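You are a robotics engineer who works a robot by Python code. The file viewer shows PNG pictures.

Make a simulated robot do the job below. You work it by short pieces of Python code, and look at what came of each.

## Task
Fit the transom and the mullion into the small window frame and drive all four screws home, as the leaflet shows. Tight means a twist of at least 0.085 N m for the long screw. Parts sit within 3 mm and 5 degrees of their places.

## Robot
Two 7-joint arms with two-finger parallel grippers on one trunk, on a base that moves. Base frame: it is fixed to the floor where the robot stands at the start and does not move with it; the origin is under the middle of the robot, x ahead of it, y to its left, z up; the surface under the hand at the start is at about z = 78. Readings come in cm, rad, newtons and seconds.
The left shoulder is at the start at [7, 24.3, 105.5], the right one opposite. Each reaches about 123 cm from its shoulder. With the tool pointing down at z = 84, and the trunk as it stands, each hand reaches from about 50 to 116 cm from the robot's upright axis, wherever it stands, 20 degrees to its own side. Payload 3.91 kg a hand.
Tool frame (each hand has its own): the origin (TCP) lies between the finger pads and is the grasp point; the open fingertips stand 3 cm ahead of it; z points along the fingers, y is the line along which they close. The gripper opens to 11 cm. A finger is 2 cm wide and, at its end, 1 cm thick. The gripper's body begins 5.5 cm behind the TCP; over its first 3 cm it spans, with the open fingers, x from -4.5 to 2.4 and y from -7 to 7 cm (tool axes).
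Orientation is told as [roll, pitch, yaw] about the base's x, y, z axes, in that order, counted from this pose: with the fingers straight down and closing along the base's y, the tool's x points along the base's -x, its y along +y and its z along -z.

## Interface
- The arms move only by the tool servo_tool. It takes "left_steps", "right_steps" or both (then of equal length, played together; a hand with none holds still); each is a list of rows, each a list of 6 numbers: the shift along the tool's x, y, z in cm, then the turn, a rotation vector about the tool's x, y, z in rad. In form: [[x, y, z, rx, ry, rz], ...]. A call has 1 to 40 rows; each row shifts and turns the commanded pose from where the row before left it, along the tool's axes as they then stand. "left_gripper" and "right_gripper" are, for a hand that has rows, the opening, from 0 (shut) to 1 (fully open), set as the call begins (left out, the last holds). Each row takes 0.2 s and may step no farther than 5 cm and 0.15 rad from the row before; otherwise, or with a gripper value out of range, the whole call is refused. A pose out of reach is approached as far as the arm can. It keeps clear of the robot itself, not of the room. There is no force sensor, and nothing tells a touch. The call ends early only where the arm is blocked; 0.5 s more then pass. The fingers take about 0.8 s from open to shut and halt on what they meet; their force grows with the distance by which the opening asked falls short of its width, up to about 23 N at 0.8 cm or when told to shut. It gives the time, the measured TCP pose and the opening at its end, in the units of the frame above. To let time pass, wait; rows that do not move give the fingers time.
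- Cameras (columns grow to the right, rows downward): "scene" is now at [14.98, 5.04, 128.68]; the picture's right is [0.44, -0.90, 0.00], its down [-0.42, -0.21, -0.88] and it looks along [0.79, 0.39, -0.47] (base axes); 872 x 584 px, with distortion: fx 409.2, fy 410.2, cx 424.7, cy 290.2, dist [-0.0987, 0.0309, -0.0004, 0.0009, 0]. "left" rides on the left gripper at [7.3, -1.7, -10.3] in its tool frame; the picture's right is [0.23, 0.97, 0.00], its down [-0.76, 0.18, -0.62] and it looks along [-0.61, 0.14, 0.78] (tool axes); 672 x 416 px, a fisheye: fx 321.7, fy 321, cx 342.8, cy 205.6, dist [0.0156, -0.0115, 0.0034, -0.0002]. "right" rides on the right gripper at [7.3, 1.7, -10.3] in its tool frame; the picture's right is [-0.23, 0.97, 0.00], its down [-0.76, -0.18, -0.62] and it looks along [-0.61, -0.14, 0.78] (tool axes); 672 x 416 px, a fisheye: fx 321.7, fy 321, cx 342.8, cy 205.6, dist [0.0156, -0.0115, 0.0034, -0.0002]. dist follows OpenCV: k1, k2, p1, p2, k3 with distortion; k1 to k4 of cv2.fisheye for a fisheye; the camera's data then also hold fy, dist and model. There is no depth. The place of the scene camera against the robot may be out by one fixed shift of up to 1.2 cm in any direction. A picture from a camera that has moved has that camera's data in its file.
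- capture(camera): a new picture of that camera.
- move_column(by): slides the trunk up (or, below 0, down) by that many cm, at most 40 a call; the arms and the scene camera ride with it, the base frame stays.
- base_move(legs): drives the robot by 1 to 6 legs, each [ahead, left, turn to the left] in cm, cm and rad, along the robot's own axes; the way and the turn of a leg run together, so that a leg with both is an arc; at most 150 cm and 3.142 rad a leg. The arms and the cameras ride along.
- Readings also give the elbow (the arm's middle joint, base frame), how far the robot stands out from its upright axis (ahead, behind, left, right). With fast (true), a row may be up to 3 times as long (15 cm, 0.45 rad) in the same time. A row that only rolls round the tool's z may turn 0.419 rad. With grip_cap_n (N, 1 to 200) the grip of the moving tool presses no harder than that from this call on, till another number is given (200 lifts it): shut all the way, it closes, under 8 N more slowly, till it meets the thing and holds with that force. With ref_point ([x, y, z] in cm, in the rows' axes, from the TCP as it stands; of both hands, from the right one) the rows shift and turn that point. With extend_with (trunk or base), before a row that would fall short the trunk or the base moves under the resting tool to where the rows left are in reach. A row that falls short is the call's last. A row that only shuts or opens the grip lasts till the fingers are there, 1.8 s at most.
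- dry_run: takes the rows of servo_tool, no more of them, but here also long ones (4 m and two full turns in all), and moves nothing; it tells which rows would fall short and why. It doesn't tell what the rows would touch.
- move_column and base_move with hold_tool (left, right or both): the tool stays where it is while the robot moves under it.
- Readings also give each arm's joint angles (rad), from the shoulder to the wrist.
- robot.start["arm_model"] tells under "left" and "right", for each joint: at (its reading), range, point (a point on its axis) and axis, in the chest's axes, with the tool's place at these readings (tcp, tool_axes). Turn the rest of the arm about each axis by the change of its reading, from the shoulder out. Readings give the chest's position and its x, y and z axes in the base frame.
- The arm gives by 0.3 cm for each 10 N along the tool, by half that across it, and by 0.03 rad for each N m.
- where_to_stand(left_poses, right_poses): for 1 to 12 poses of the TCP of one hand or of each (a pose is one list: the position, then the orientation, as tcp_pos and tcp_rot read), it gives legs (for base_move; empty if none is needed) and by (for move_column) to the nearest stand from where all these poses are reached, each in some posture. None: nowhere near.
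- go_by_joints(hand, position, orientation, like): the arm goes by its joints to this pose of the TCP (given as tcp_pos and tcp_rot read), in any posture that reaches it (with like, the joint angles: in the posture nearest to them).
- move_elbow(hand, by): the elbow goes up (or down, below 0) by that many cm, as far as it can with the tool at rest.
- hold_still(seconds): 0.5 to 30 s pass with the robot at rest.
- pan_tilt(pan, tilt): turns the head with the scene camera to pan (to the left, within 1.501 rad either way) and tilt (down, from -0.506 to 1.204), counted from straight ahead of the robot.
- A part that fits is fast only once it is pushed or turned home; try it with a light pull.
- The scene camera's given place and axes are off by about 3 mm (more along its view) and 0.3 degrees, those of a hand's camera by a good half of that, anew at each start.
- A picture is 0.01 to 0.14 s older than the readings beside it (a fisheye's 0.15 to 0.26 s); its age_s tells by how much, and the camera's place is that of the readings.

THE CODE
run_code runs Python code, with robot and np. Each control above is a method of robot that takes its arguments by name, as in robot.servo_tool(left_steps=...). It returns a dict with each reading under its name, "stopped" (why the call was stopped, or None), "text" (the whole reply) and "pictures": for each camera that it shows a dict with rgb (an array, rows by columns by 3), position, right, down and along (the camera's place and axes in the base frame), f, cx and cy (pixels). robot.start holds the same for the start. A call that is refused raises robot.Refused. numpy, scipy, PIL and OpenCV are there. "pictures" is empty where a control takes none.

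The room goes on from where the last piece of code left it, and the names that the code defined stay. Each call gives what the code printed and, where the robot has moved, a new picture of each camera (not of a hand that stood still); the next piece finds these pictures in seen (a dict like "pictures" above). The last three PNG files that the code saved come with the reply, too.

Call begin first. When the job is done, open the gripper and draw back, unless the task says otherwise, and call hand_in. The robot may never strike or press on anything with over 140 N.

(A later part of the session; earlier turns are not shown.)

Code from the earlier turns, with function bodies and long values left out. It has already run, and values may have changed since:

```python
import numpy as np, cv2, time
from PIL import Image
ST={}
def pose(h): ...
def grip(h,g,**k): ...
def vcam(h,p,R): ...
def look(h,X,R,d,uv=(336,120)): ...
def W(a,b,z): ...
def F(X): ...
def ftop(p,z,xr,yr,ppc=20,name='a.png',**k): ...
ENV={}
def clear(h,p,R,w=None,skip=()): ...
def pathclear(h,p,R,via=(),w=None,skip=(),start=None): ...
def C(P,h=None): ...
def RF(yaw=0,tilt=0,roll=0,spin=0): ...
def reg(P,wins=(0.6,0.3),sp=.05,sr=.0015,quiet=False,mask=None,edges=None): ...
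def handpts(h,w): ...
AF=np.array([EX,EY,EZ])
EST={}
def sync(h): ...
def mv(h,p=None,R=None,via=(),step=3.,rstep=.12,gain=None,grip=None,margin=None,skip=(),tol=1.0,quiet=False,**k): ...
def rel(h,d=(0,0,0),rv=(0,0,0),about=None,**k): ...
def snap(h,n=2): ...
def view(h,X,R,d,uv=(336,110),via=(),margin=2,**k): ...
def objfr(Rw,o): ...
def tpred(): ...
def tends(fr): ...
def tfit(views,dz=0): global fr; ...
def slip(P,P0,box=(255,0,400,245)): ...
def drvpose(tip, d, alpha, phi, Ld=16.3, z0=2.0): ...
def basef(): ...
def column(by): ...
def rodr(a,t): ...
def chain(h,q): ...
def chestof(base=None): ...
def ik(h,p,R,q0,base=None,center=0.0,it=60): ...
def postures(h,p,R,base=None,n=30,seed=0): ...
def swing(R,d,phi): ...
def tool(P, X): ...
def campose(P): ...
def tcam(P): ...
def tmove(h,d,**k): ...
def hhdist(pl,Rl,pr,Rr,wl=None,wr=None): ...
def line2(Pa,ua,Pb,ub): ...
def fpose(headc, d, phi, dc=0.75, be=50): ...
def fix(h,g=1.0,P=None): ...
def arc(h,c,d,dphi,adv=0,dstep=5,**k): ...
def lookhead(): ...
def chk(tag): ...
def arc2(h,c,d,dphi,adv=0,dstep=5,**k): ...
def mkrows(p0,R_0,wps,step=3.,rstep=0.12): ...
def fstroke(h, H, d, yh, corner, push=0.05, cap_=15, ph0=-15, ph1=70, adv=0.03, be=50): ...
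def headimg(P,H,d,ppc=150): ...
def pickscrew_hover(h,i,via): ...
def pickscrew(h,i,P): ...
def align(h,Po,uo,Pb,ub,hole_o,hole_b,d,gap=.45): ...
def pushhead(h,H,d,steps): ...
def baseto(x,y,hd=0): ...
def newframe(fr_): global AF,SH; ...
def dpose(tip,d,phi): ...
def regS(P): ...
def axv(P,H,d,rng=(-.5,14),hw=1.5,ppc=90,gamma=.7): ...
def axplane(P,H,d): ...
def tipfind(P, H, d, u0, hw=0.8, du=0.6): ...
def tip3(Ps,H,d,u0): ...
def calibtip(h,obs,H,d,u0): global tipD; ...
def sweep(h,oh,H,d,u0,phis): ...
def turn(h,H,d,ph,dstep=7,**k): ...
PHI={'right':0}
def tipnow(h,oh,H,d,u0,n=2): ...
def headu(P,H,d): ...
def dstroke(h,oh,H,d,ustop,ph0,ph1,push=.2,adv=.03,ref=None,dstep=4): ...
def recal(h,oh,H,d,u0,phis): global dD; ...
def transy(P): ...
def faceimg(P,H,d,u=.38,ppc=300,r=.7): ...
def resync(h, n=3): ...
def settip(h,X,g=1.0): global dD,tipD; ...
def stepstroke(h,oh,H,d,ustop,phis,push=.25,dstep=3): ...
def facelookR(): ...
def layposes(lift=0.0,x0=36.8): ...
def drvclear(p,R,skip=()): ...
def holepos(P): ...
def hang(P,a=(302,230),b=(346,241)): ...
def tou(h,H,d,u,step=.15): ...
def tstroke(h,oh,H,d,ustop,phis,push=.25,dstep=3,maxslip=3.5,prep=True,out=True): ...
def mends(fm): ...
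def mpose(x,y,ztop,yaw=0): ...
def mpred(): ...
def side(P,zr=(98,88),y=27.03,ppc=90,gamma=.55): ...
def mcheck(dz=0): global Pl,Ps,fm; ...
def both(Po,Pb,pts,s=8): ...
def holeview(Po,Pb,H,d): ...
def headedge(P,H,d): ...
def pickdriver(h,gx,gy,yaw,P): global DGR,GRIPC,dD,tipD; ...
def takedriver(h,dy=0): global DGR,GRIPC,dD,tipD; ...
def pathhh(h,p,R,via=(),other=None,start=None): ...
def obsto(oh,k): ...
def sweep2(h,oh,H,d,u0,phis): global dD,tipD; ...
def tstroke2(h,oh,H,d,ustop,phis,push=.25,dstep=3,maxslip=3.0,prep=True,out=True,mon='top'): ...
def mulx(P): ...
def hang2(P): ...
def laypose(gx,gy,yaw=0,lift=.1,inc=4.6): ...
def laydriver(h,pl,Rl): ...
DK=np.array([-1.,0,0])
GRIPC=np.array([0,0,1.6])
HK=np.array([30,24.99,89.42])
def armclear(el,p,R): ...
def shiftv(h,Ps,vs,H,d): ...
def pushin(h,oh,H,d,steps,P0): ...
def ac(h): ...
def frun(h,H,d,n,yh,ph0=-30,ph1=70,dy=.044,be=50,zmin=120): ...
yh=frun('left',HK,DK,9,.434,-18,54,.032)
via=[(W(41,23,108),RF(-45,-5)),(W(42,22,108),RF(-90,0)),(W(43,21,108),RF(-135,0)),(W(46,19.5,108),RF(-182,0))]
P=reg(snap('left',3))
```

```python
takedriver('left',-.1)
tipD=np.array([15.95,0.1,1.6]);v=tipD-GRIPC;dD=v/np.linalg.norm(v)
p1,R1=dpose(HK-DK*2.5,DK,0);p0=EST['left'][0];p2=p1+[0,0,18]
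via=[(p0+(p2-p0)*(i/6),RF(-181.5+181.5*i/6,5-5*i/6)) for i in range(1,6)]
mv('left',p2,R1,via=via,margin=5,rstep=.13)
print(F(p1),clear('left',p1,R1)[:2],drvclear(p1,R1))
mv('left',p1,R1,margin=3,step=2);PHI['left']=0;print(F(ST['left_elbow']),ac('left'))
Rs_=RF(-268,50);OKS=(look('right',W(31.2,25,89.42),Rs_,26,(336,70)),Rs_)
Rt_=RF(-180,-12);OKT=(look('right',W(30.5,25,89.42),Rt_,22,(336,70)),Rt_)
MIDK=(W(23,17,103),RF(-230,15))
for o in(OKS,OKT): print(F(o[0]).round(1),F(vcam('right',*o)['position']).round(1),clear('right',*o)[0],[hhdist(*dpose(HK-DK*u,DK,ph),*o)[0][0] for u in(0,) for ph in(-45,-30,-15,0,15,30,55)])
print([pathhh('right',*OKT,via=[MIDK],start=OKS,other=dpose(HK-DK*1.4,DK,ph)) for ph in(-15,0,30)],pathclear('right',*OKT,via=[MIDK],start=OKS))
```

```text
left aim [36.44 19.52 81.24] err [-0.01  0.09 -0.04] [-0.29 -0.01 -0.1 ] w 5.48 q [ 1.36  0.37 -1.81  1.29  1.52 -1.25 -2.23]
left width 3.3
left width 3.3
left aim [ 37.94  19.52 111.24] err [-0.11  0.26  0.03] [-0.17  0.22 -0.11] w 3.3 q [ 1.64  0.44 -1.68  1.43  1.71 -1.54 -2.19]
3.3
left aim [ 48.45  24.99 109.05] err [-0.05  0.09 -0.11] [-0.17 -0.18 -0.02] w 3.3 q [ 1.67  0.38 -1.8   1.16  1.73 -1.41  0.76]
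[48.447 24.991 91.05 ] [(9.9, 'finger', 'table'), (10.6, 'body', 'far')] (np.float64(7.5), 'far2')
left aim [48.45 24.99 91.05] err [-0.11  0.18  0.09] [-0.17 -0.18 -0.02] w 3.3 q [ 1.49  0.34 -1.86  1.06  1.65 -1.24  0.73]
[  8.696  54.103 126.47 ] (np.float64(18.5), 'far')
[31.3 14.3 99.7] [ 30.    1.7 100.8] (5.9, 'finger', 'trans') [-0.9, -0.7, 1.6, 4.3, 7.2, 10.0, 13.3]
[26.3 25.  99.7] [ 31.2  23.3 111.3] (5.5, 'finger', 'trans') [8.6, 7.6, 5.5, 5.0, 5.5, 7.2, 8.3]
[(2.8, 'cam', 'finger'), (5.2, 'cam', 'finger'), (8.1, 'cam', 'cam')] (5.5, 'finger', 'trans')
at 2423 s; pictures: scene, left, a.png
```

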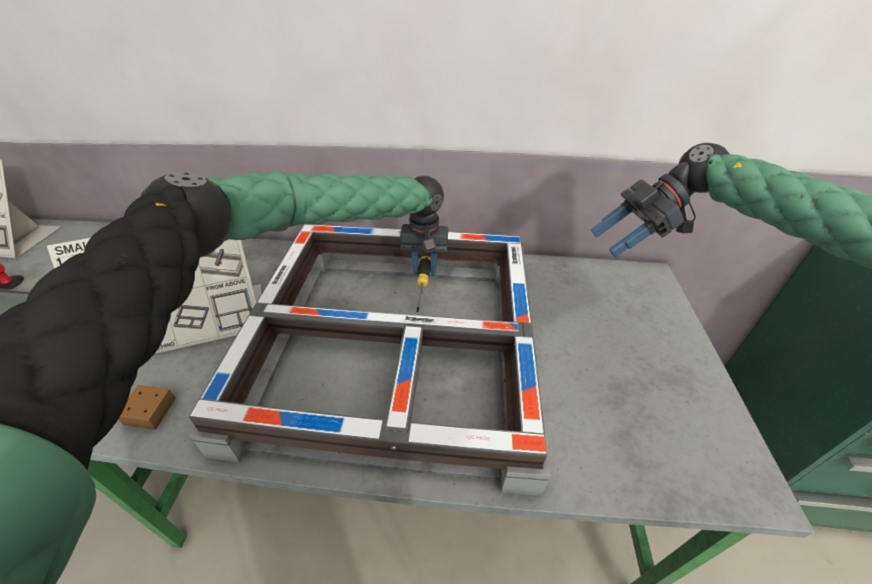

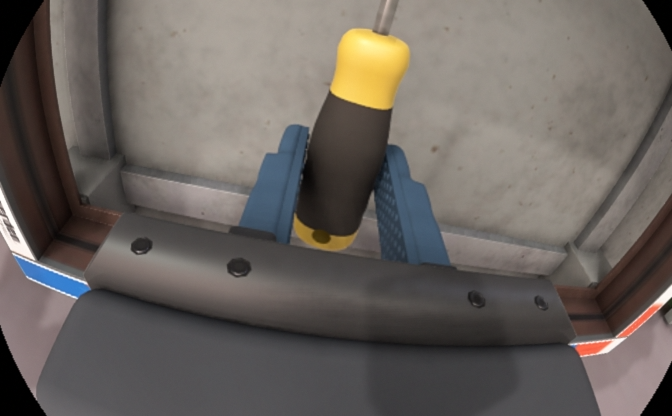

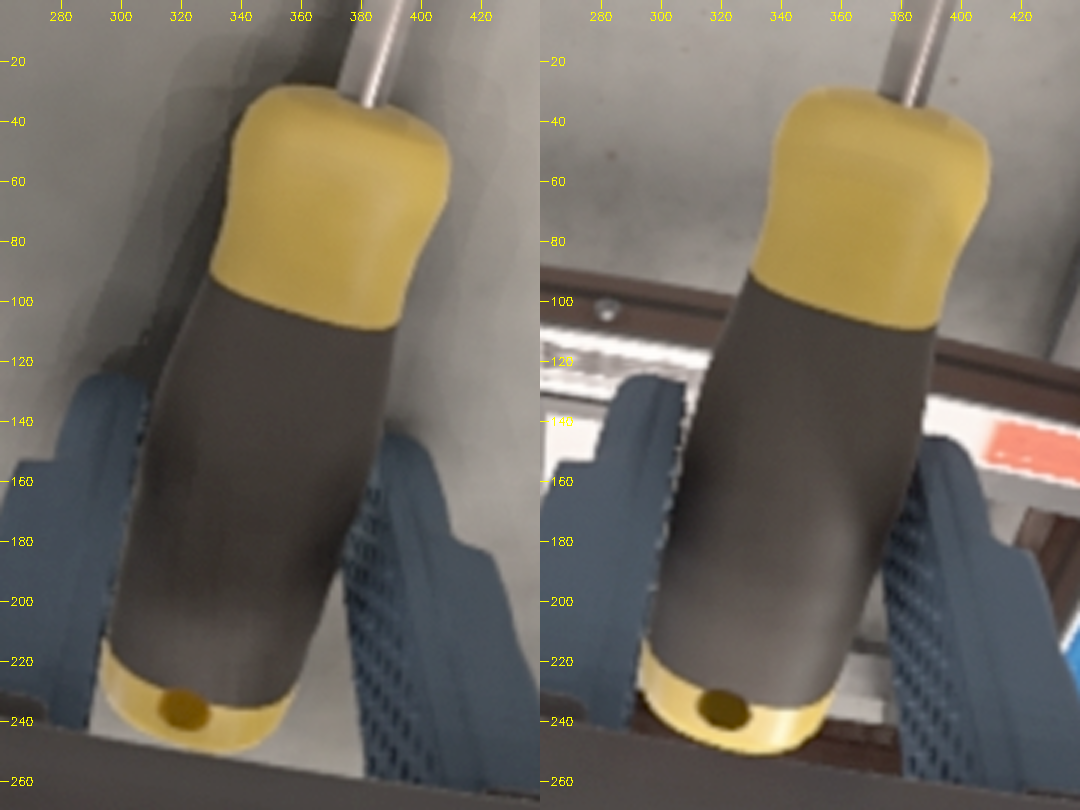

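```python
def seg(a,b,n=20): t=np.linspace(0,1,n)[:,None];return a*(1-t)+b*t
def armarm():
    out=[]
    S={h:seg(np.array(ST[h+'_elbow']),pose(h)[0]+pose(h)[1]@[0,0,-19]) for h in('left','right')}
    for h,o in(('left','right'),('right','left')):
        p,R=pose(o)
        for n,(P,r) in handpts(o,ST[o+'_grip_width']).items():
            out.append((round(float(np.linalg.norm((P@R.T+p)[:,None]-S[h][None],axis=2).min()-r-6),1),h+' forearm',n))
    return min(out+hhdist(*pose('left'),*pose('right')))
grip('right',0.0)
Rs_=RF(-268,52);OKS=(look('right',W(31.2,25,89.42),Rs_,31,(336,70)),Rs_)
print(F(OKS[0]).round(1),F(vcam('right',*OKS)['position']).round(1),clear('right',*OKS)[0],[hhdist(*dpose(HK,DK,ph),*OKS)[0][0] for ph in(-35,-25,-15,0)])
mv('right',*OKS,margin=4,step=2);print(armarm(),ac('right'))
resync('left',2)
for ph in(15,30,45,55,65,30,0,-15,-27,0):
    turn('left',HK,DK,ph,dstep=6);print(ph,F(ST['left_elbow']).round(0),ac('left'),armarm(),clear('left',*pose('left'))[0],np.round(ST['left_joint angles'],2)[4:])
    if ac('left')[0]<4.5 or armarm()[0]<3: break
Pl=reg(snap('right',3));Ps=regS(snap('scene',4))
Image.fromarray(np.vstack([axv(q,HK,DK,(-1,11),1.2,90) for q in(Pl,Ps)])).save('a.png')
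X,rs=tip3((Pl,Ps),HK,DK,2.5);print(F(X)-HK,rs)
```

```text
right width 0.0
[ 31.1   9.4 101.4] [ 29.8  -3.3 102.1] (7.7, 'finger', 'trans') [3.6, 4.6, 6.2, 9.2]
right aim [ 31.07   9.42 101.35] err [-0.11  0.12 -0.09] [ 0.19  0.08 -0.  ] w 0.0 q [ 1.37  0.75 -1.62  1.67 -0.98  0.77  2.09]
(10.6, 'cam', 'finger') (np.float64(17.5), 'rj')
resync [-0.02  0.03 -0.04] [-0.13  0.01 -0.02]
15 [  7.  58. 123.] (np.float64(17.8), 'trans') (13.4, 'cam', 'finger') (9.5, 'finger', 'table') [ 1.77 -1.14  0.61]
30 [  5.  61. 120.] (np.float64(15.1), 'trans') (16.1, 'cam', 'finger') (8.9, 'finger', 'table') [ 1.91 -1.08  0.45]
45 [  4.  62. 115.] (np.float64(11.4), 'trans') (18.8, 'cam', 'finger') (8.5, 'finger', 'table') [ 2.09 -1.05  0.26]
55 [  2.  62. 112.] (np.float64(8.5), 'trans') (20.6, 'cam', 'finger') (7.9, 'body', 'far2') [ 2.2  -1.07  0.14]
65 [  1.  61. 109.] (np.float64(5.4), 'trans') (20.5, 'finger', 'finger') (7.7, 'body', 'far2') [ 2.33 -1.11  0.02]
30 [  5.  61. 119.] (np.float64(15.0), 'trans') (16.1, 'cam', 'finger') (8.8, 'finger', 'table') [ 1.93 -1.07  0.45]
0 [  9.  54. 126.] (np.float64(18.5), 'far') (10.5, 'cam', 'finger') (10.0, 'finger', 'table') [ 1.67 -1.24  0.74]
-15 [ 10.  49. 128.] (np.float64(17.9), 'far') (7.8, 'cam', 'finger') (9.4, 'finger', 'table') [ 1.56 -1.38  0.81]
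-27 [ 11.  44. 128.] (np.float64(15.6), 'rj') (6.4, 'cam', 'finger') (9.2, 'finger', 'table') [ 1.51 -1.48  0.84]
0 [  9.  54. 126.] (np.float64(18.5), 'far') (10.3, 'cam', 'finger') (10.0, 'finger', 'table') [ 1.67 -1.25  0.73]
reg n 50 med 0.09 shift F [ 0.27 -0.16  0.03] turn [0.06 0.23 0.08]
[2.369 0.006 0.241] [array([-0.22,  2.37]), array([-0.04,  2.91])]
at 2443 s; pictures: scene, right, a.png
```

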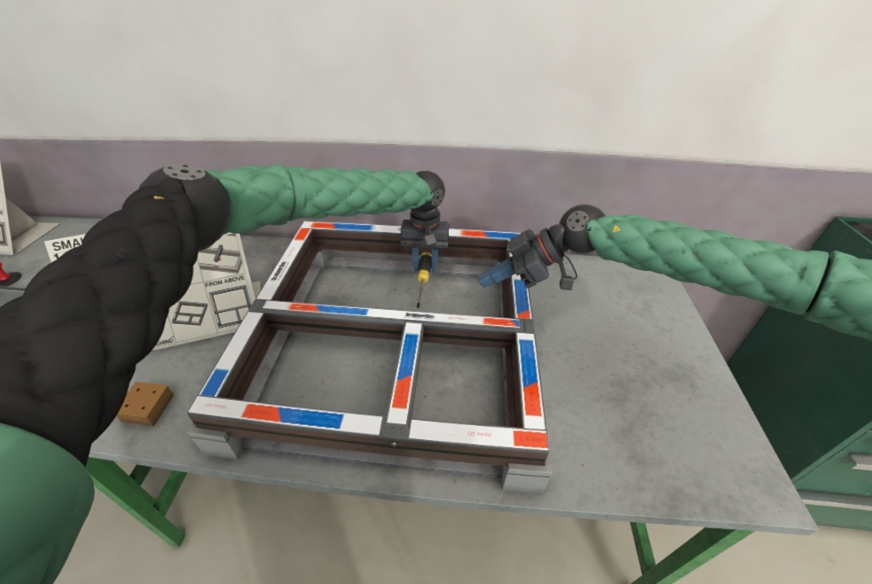

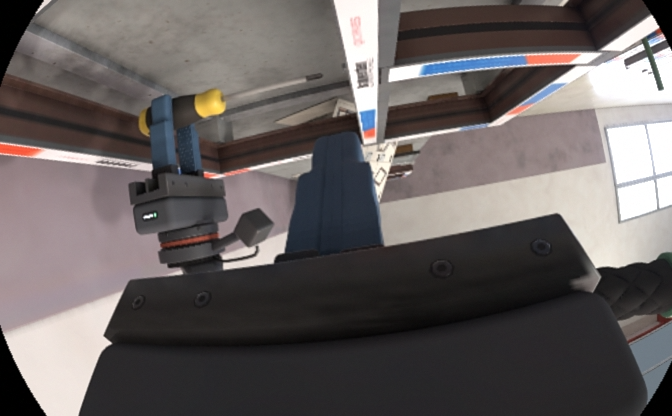

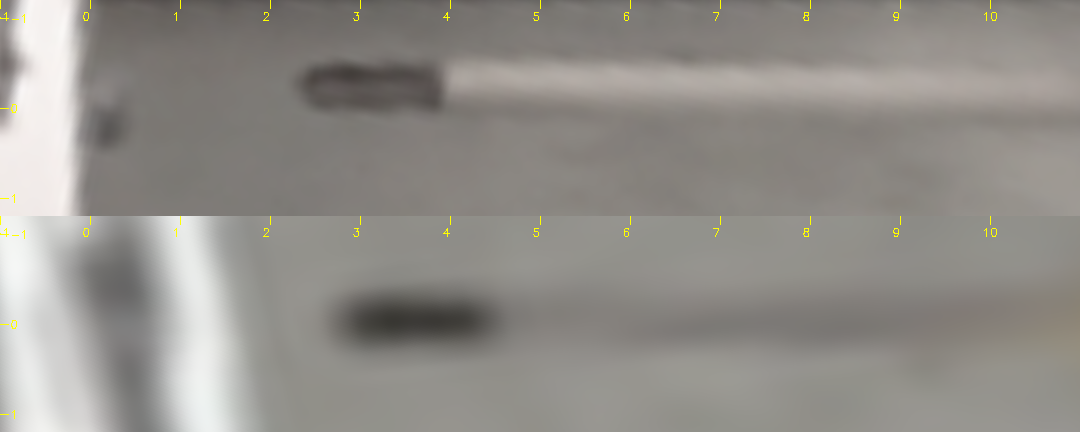

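```python
settip('left',X,1.0)
obs=sweep('left','right',HK,DK,2.3,(-26,20,62,20,-26));v=tipD-GRIPC;dD=v/np.linalg.norm(v);print(tipD,dD)
Image.fromarray(np.vstack([np.hstack([axv(o[0][0],HK,DK,(-.5,5.5),.8,100),axv(o[0][1],HK,DK,(-.5,5.5),.8,100)]) for o in obs])).save('a.png')
```

```text
tip off [-0.01  0.02 -0.  ] [array([-0.01,  2.29]), array([-0.02,  2.49])]
  tip off [-0.04 -0.05  0.12] [array([-0.09,  2.26]), array([0.03, 2.54])]
  tip off [0.02 0.   0.07] [array([-0.06,  2.32]), array([-0.01,  2.63])]
  tip off [-0.02 -0.02  0.17] [array([-0.15,  2.28]), array([-0.01,  2.66])]
  tip off [ 0.05 -0.09  0.2 ] [array([-0.15,  2.35]), array([0.06, 2.71])]
tool corr [ 0.   -0.01 -0.04] hand corr [-0.   -0.03  0.08] res [-0.03  0.07 -0.11 -0.03 -0.04  0.    0.02  0.   -0.03 -0.02 -0.    0.06  0.06 -0.03  0.09]
[16.008 -0.025  1.301] [ 1.    -0.002 -0.021]
at 2457 s; pictures: scene, left, a.png
```

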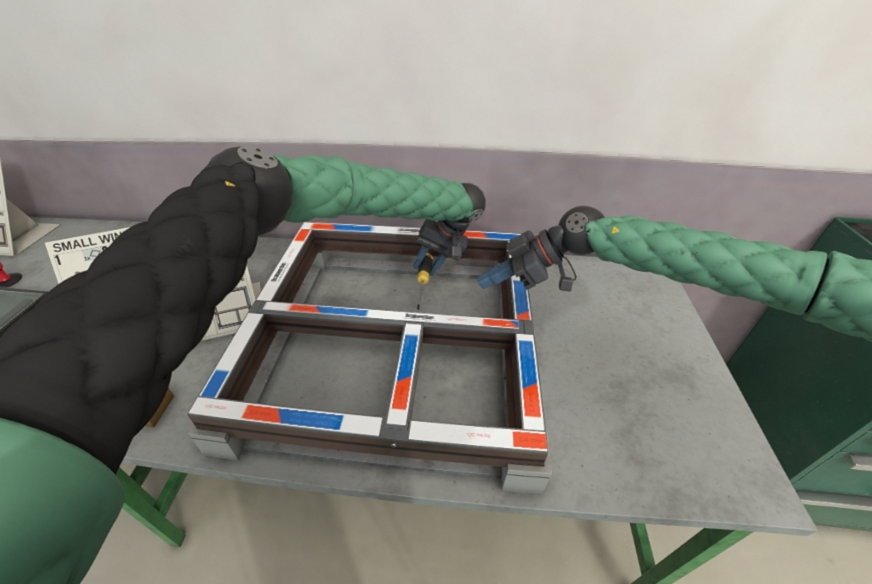

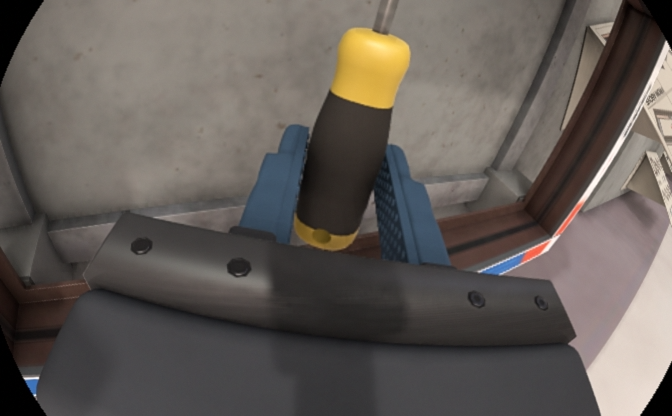

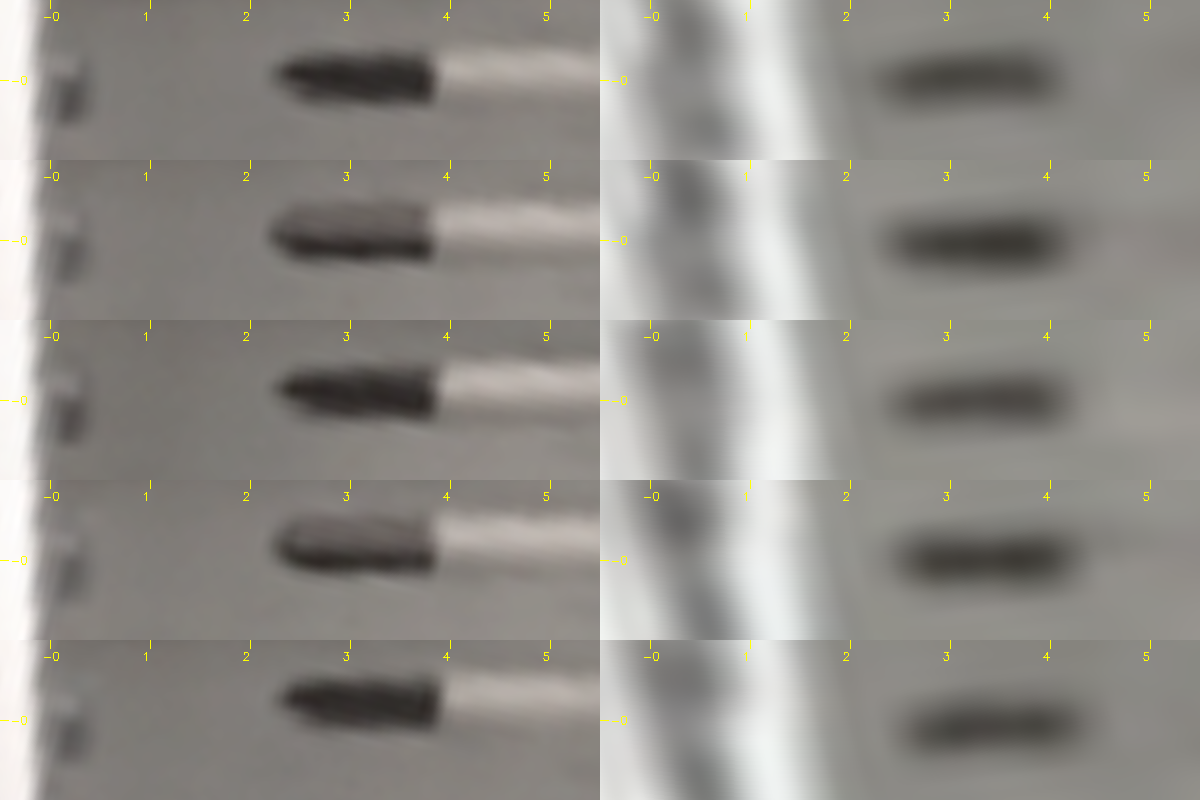

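```python
HK=np.array([30,24.99,89.38])
def tstroke3(h,oh,H,d,ustop,phis,push=.22,dstep=3,maxslip=3.0,prep=True,out=True):
    if prep:
        u0=2.1
        tou(h,H,d,u0,.3);turn(h,H,d,phis[0],dstep=8)
        mv(h,*dpose(H-d*u0,d,phis[0]),gain=0,quiet=True)
        Ps=(reg(snap(oh,3),quiet=True),regS(snap('scene',3)))
        X,rs=tip3(Ps,H,d,u0);err=F(X)-H+d*u0;print('start',err.round(2),rs)
        if np.linalg.norm(err)>.5: raise RuntimeError('tip far off')
        p,R=EST[h];EST[h]=(p+.45*(AF.T@err),R);settip(h,X,.85)
        mv(h,*dpose(H-d*(ustop+.45),d,phis[0]),gain=0,quiet=True,step=.3)
        v,u,e=tipfind(reg(snap(oh,2),quiet=True),H,d,ustop+.45);print('before the head: u %.2f v %.2f'%(u,v))
        if abs(v)>.2: raise RuntimeError('tip off')
        tou(h,H,d,ustop-push)
    ims=[];h0=hang2(C(snap(h,1)))[0]
    for ph in phis:
        turn(h,H,d,ph,dstep=dstep);Pl=reg(snap(oh,3),quiet=True);v,u,e=tipfind(Pl,H,d,ustop);Pg=C(snap(h,1));hp=hang2(Pg)
        print('  phi',ph,'u %.2f v %.2f'%(u,v),'hang',hp[0],hp[1],'w',ST[h+'_grip_width'],ac(h)[0])
        ims.append(np.hstack([cv2.resize(axv(Pl,H,d,(-.3,3),.7,130),(430,182)),cv2.resize(holepos(Pg),(271,182))]))
        if abs(hp[0]-h0)>maxslip or abs(v)>.35 or ac(h)[0]<4: print('stop');break
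    if out: tou(h,H,d,ustop+.7)
    if len(ims)%2: ims.append(ims[0]*0)
    n=len(ims)//2;Image.fromarray(np.hstack([np.vstack(ims[:n]),np.vstack(ims[n:])])).save('a.png');return u
def hang2(P): return hang(P,(302,231),(346,242))
tstroke3('left','right',HK,DK,.10,(-28,-15,-2,11,24,37,50,64))
```

```text
start [0.01 0.04 0.19] [array([-0.19,  2.11]), array([-0.07,  2.44])]
before the head: u 0.50 v 0.05
  phi -28 u 0.24 v -0.05 hang 321.4 17.8 w 3.3 15.1
  phi -15 u 0.24 v -0.06 hang 320.6 17.8 w 3.29 18.3
  phi -2 u 0.23 v -0.06 hang 321.0 18.5 w 3.29 18.6
  phi 11 u 0.22 v -0.06 hang 320.9 18.2 w 3.29 17.7
  phi 24 u 0.22 v -0.05 hang 320.6 17.8 w 3.29 15.9
  phi 37 u 0.23 v -0.05 hang 320.2 17.0 w 3.29 13.0
  phi 50 u 0.23 v -0.05 hang 319.9 16.3 w 3.29 9.4
  phi 64 u 0.14 v -0.05 hang 320.5 17.5 w 3.27 4.9
at 2484 s; pictures: scene, left, a.png
```

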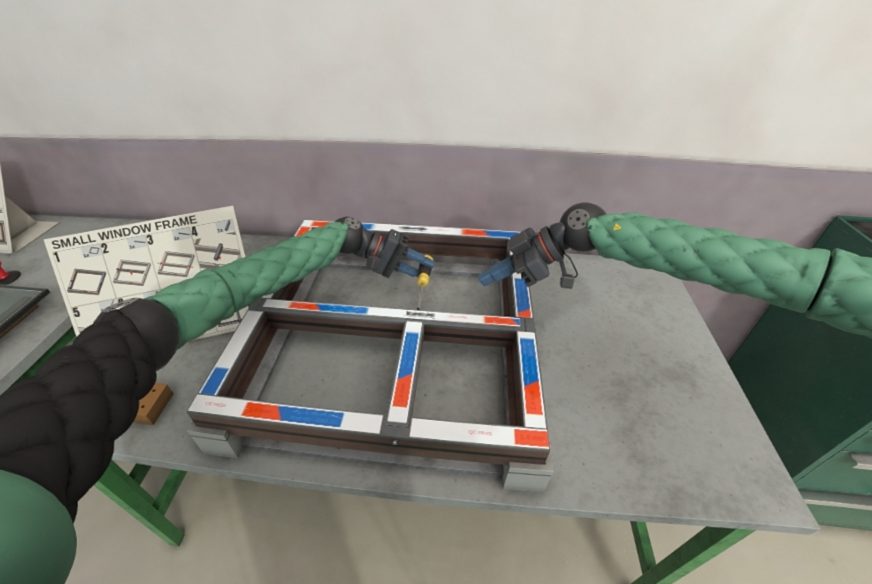

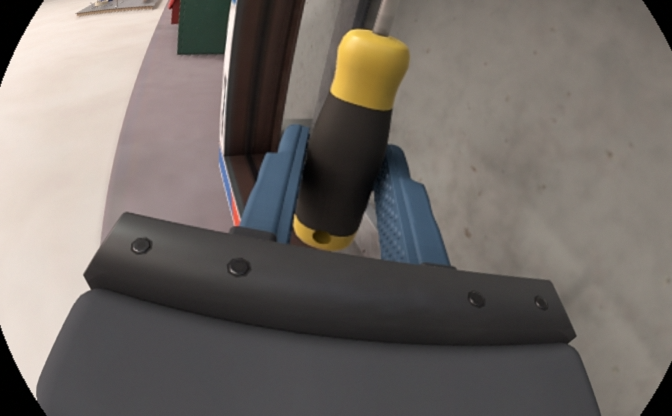

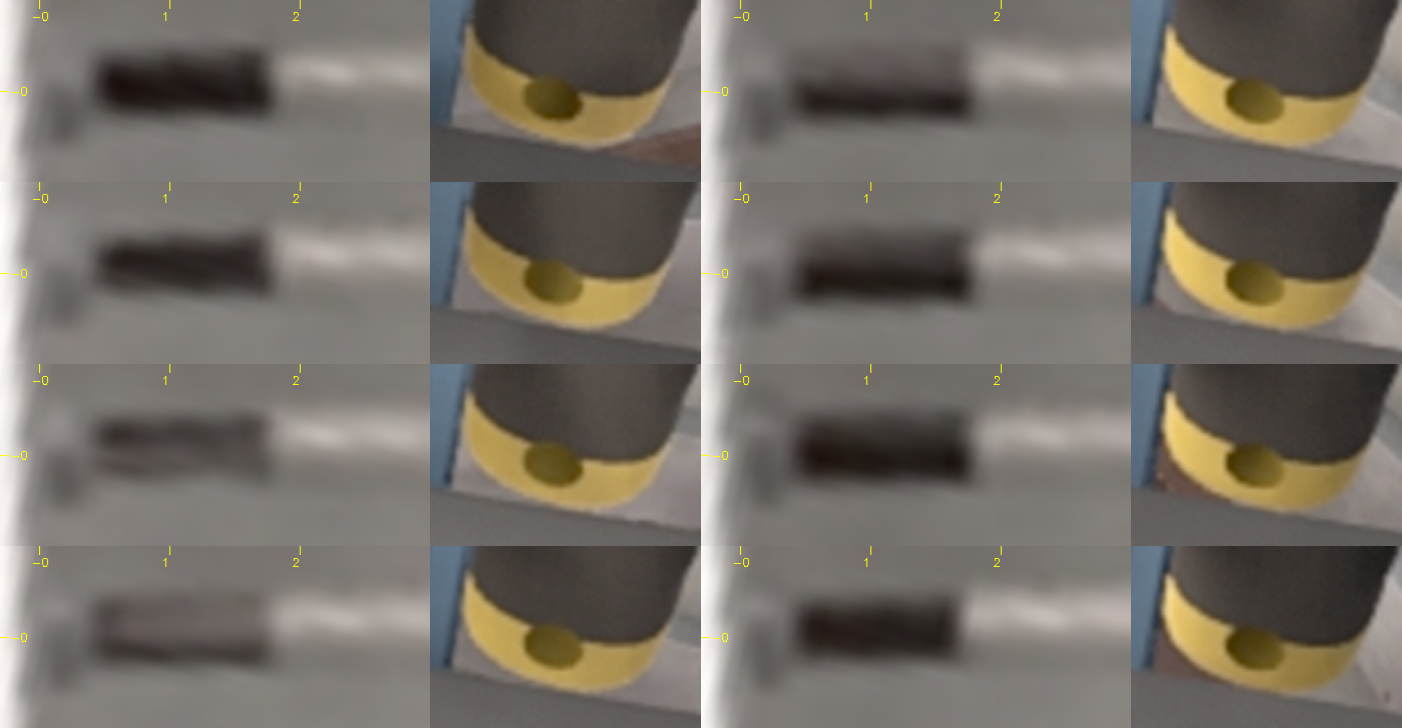

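```python
tstroke3('left','right',HK,DK,.13,(-28,-15,-2,11,24,37,50,63),push=.2)
```

```text
start [-0.02  0.02 -0.08] [array([0.07, 2.08]), array([-0.01,  2.25])]
before the head: u 0.60 v 0.06
  phi -28 u 0.14 v -0.04 hang 321.8 18.0 w 3.27 15.3
  phi -15 u 0.14 v -0.04 hang 321.1 18.2 w 3.27 18.3
  phi -2 u 0.15 v -0.05 hang 321.6 18.7 w 3.26 18.4
  phi 11 u 0.14 v -0.05 hang 321.4 18.2 w 3.26 17.7
  phi 24 u 0.14 v -0.04 hang 321.0 18.0 w 3.26 15.8
  phi 37 u 0.13 v -0.04 hang 320.9 17.2 w 3.26 13.0
  phi 50 u 0.13 v -0.05 hang 320.5 16.0 w 3.24 9.3
  phi 63 u 0.13 v -0.04 hang 321.0 17.0 w 3.24 5.5
at 2515 s; pictures: scene, a.png
```

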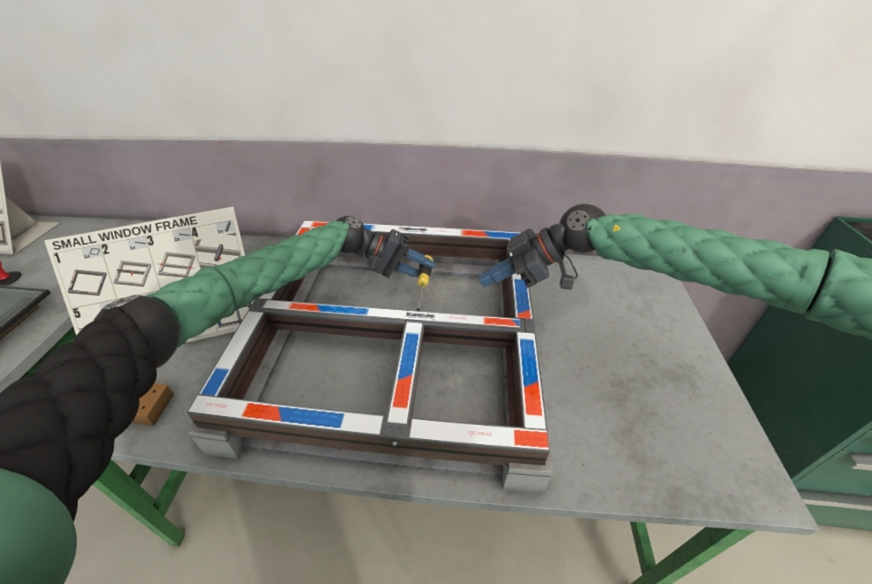

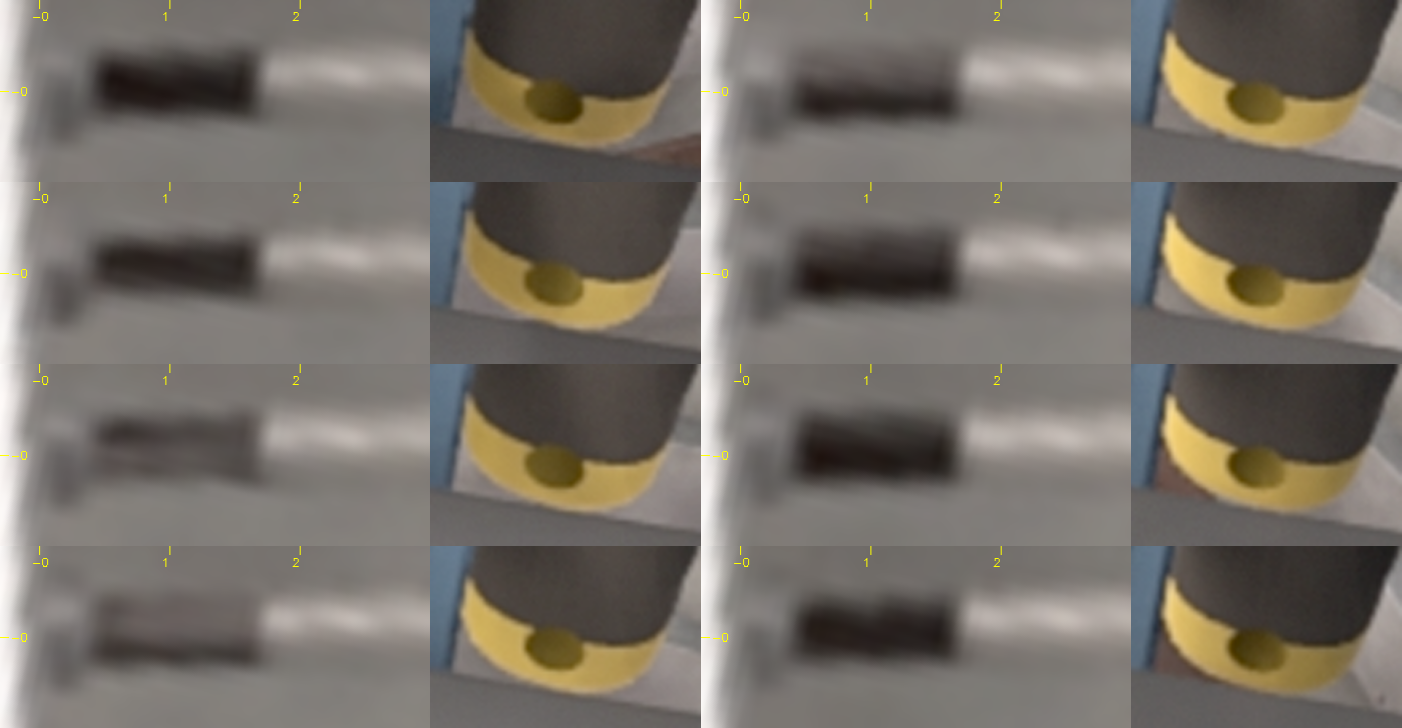

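```python
def hang2(P): return hang(P,(302,232),(346,243))
tstroke3('left','right',HK,DK,.13,(-28,-15,-2,11,24,37,50,63),push=.2)
```

```text
start [ 0.08 -0.09  0.01] [array([0.02, 2.18]), array([0.09, 2.46])]
before the head: u 0.58 v 0.02
  phi -28 u 0.14 v -0.04 hang 322.5 18.0 w 3.24 15.2
  phi -15 u 0.14 v -0.05 hang 321.6 17.8 w 3.24 18.4
  phi -2 u 0.13 v -0.05 hang 322.1 18.8 w 3.22 18.8
  phi 11 u 0.13 v -0.06 hang 322.0 18.0 w 3.22 17.7
  phi 24 u 0.13 v -0.04 hang 321.9 17.8 w 3.22 15.8
  phi 37 u 0.13 v -0.04 hang 321.5 17.0 w 3.22 13.1
  phi 50 u 0.13 v -0.05 hang 321.0 16.0 w 3.22 9.5
  phi 63 u 0.13 v -0.04 hang 321.6 17.2 w 3.22 5.2
at 2545 s; pictures: scene, a.png
```

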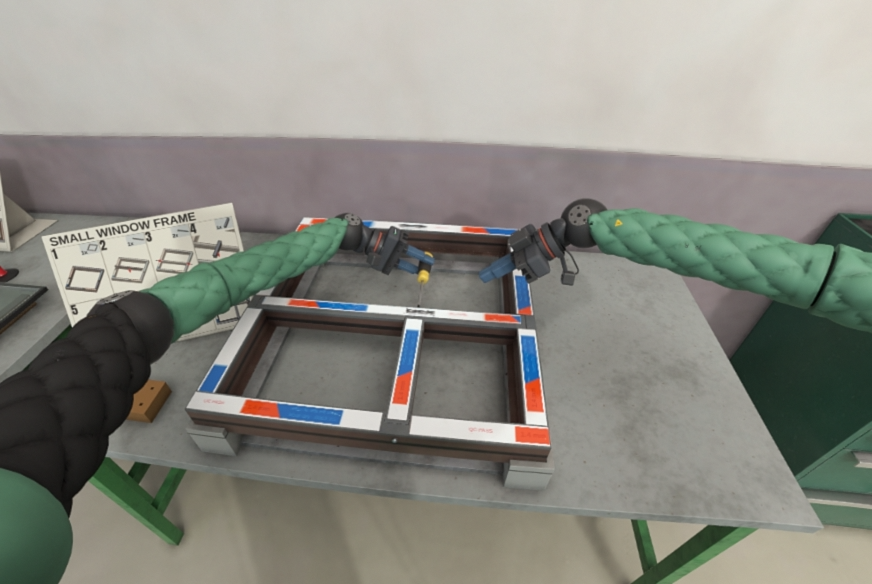

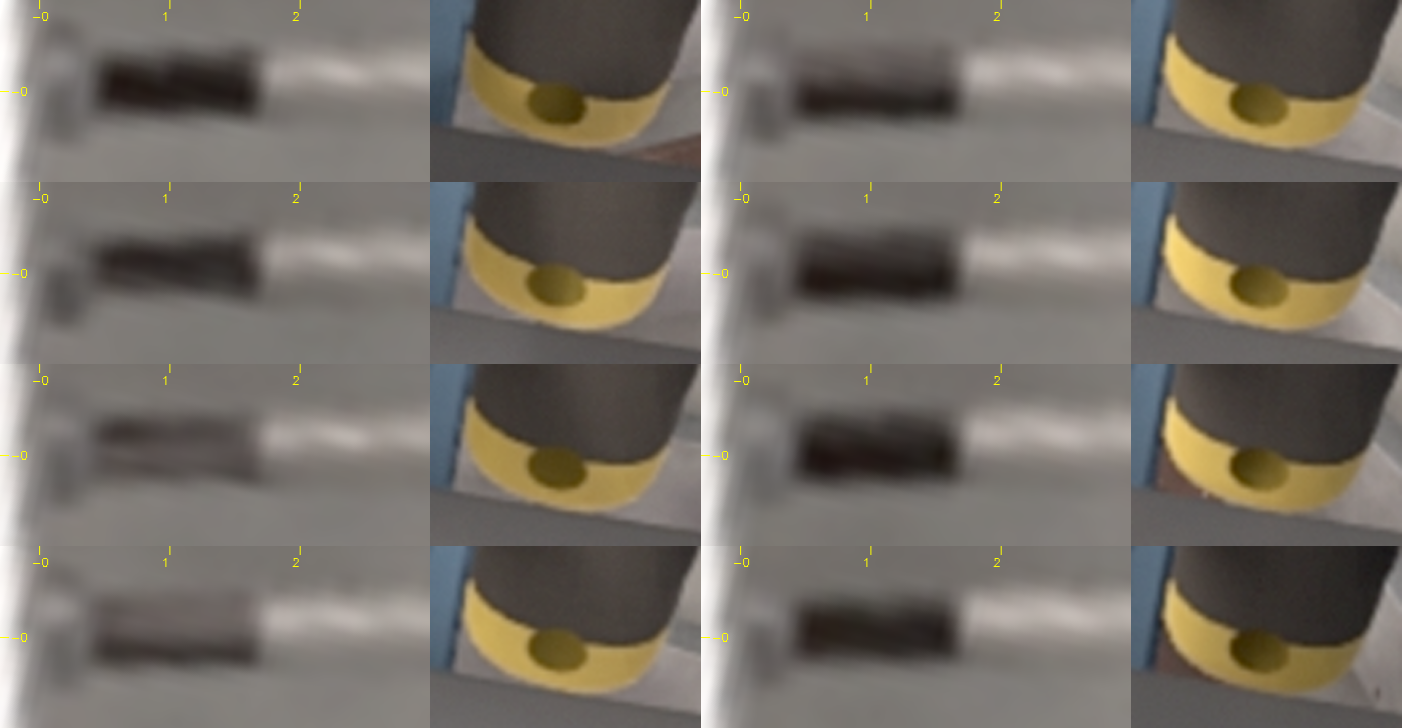

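```python
print(ST['chest position'][2])
tstroke3('left','right',HK,DK,.13,(-28,-15,-2,11,24,37,50,63),push=.2)
```

```text
129.38
start [ 0.06 -0.04 -0.08] [array([0.1 , 2.16]), array([0.05, 2.27])]
before the head: u 0.59 v -0.09
  phi -28 u 0.15 v -0.04 hang 322.9 18.3 w 3.21 15.3
  phi -15 u 0.14 v -0.05 hang 322.2 18.0 w 3.21 18.5
  phi -2 u 0.16 v -0.04 hang 322.6 18.8 w 3.21 18.6
  phi 11 u 0.14 v -0.04 hang 322.5 18.5 w 3.21 17.8
  phi 24 u 0.14 v -0.03 hang 322.1 17.8 w 3.21 16.1
  phi 37 u 0.14 v -0.03 hang 318.8 16.5 w 3.28 13.1
stop
at 2569 s; pictures: scene, left, a.png
```

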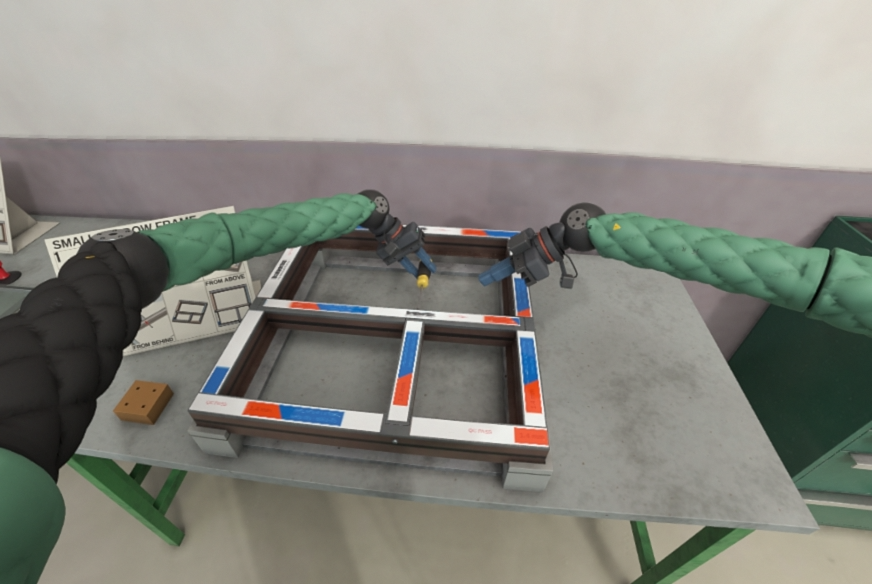

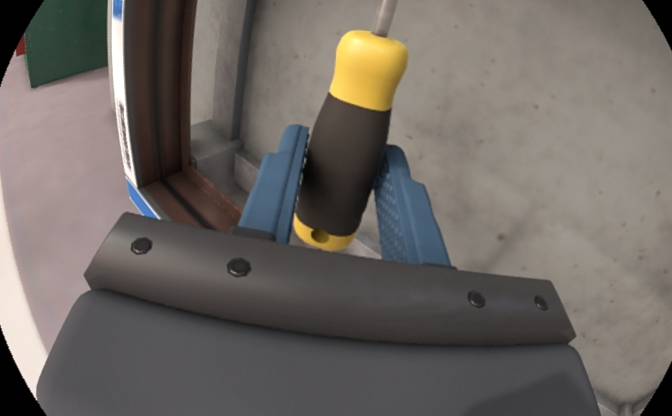

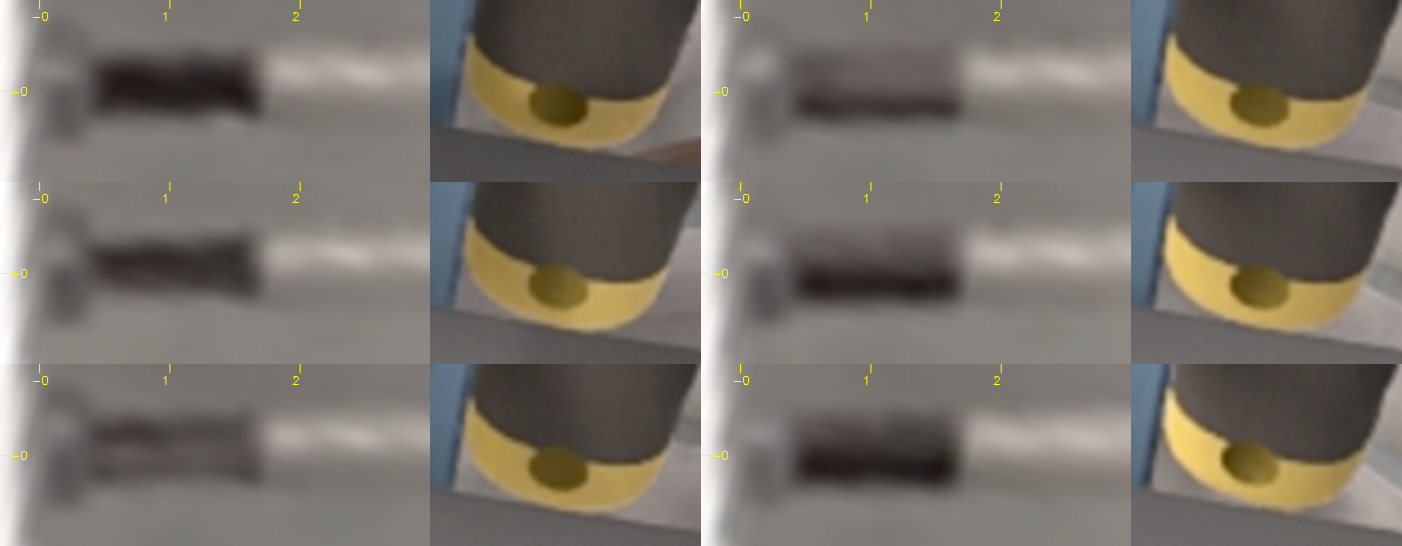

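```python
tstroke3('left','right',HK,DK,.14,(33,38,43,48),push=.2,dstep=2.5,maxslip=4)
```

```text
start [-0.3  -0.13 -0.15] [array([0.18, 1.8 ]), array([0.15, 1.86])]
before the head: u 0.58 v -0.05
  phi 33 u 0.13 v -0.05 hang 318.0 15.5 w 3.31 14.2
  phi 38 u 0.13 v -0.06 hang 317.8 15.0 w 3.31 13.1
  phi 43 u 0.13 v -0.06 hang 316.4 14.2 w 3.34 11.7
  phi 48 u 0.13 v -0.06 hang 334.4 13.2 w 3.34 10.4
stop
at 2585 s; pictures: scene, left, a.png
```

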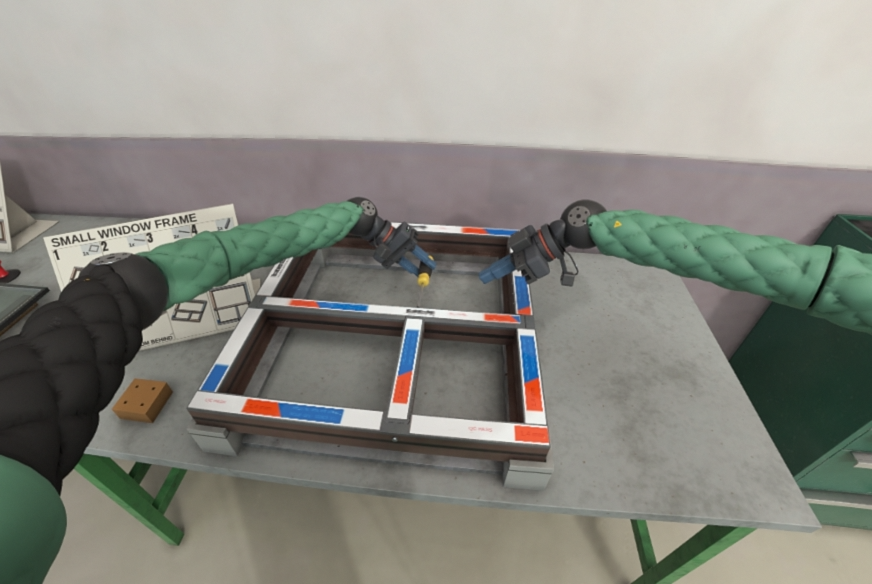

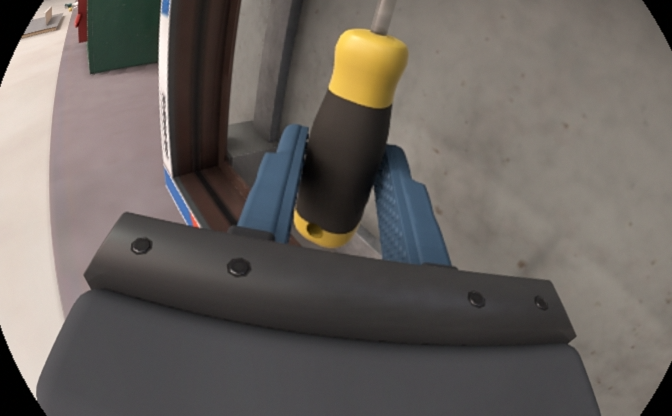

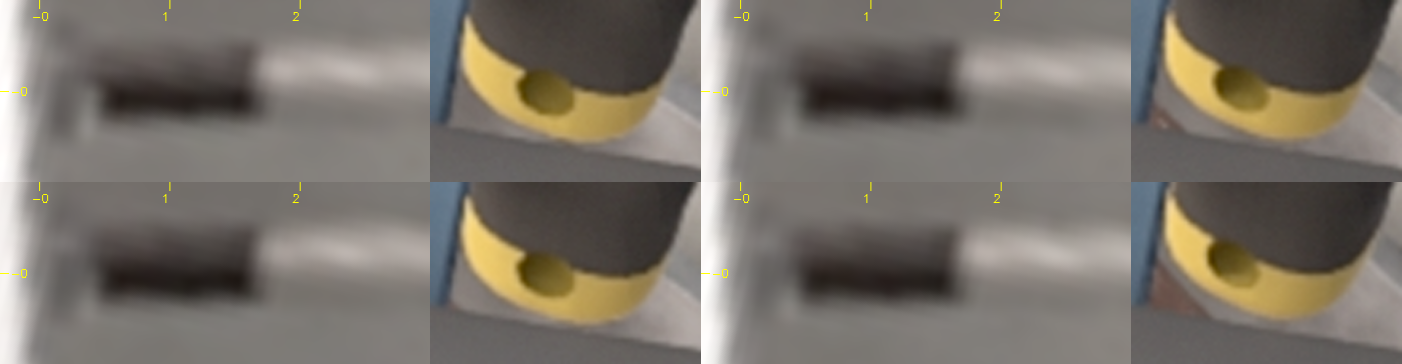

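```python
tou('left',HK,DK,2.3,.3);turn('left',HK,DK,0,dstep=7)
resync('left',2)
Pl=reg(snap('right',3),quiet=True);Ps=regS(snap('scene',3))
X,rs=tip3((Pl,Ps),HK,DK,2.3);print(F(X)-HK,rs);settip('left',X,1.0);print(tipD,dD)
p,R=EST['left'];print(F(p+R@GRIPC)-HK)
im=axv(Pl,HK,DK,(0,24),3,55);cv2.line(im,(0,165),(1320,165),(0,255,0),1);Image.fromarray(im).save('a.png')
rel('right',(0,-20,10),step=2.5,margin=3,grip=.5)
rel('left',(0,0,19),step=2.5,margin=3)
```

```text
resync [0.15 0.15 0.02] [-0.45  0.28  0.58]
[ 2.376 -0.107 -0.038] [array([0.08, 2.38]), array([0.11, 2.52])]
[16.156 -0.143  1.497] [ 1.    -0.009 -0.008]
[18.431  0.14   0.024]
right aim [ 31.01 -10.52 111.31] err [-0.07  0.09  0.07] [-0.19 -0.08 -0.02] w 5.48 q [ 1.43  1.02 -1.52  1.68 -0.83  1.04  1.94]
left aim [ 48.51  25.14 110.03] err [-0.19 -0.02  0.05] [ 0.05 -0.1  -0.03] w 3.33 q [ 1.7   0.38 -1.85  1.17  1.77 -1.39  0.76]
at 2596 s; pictures: scene, right, left, a.png
```

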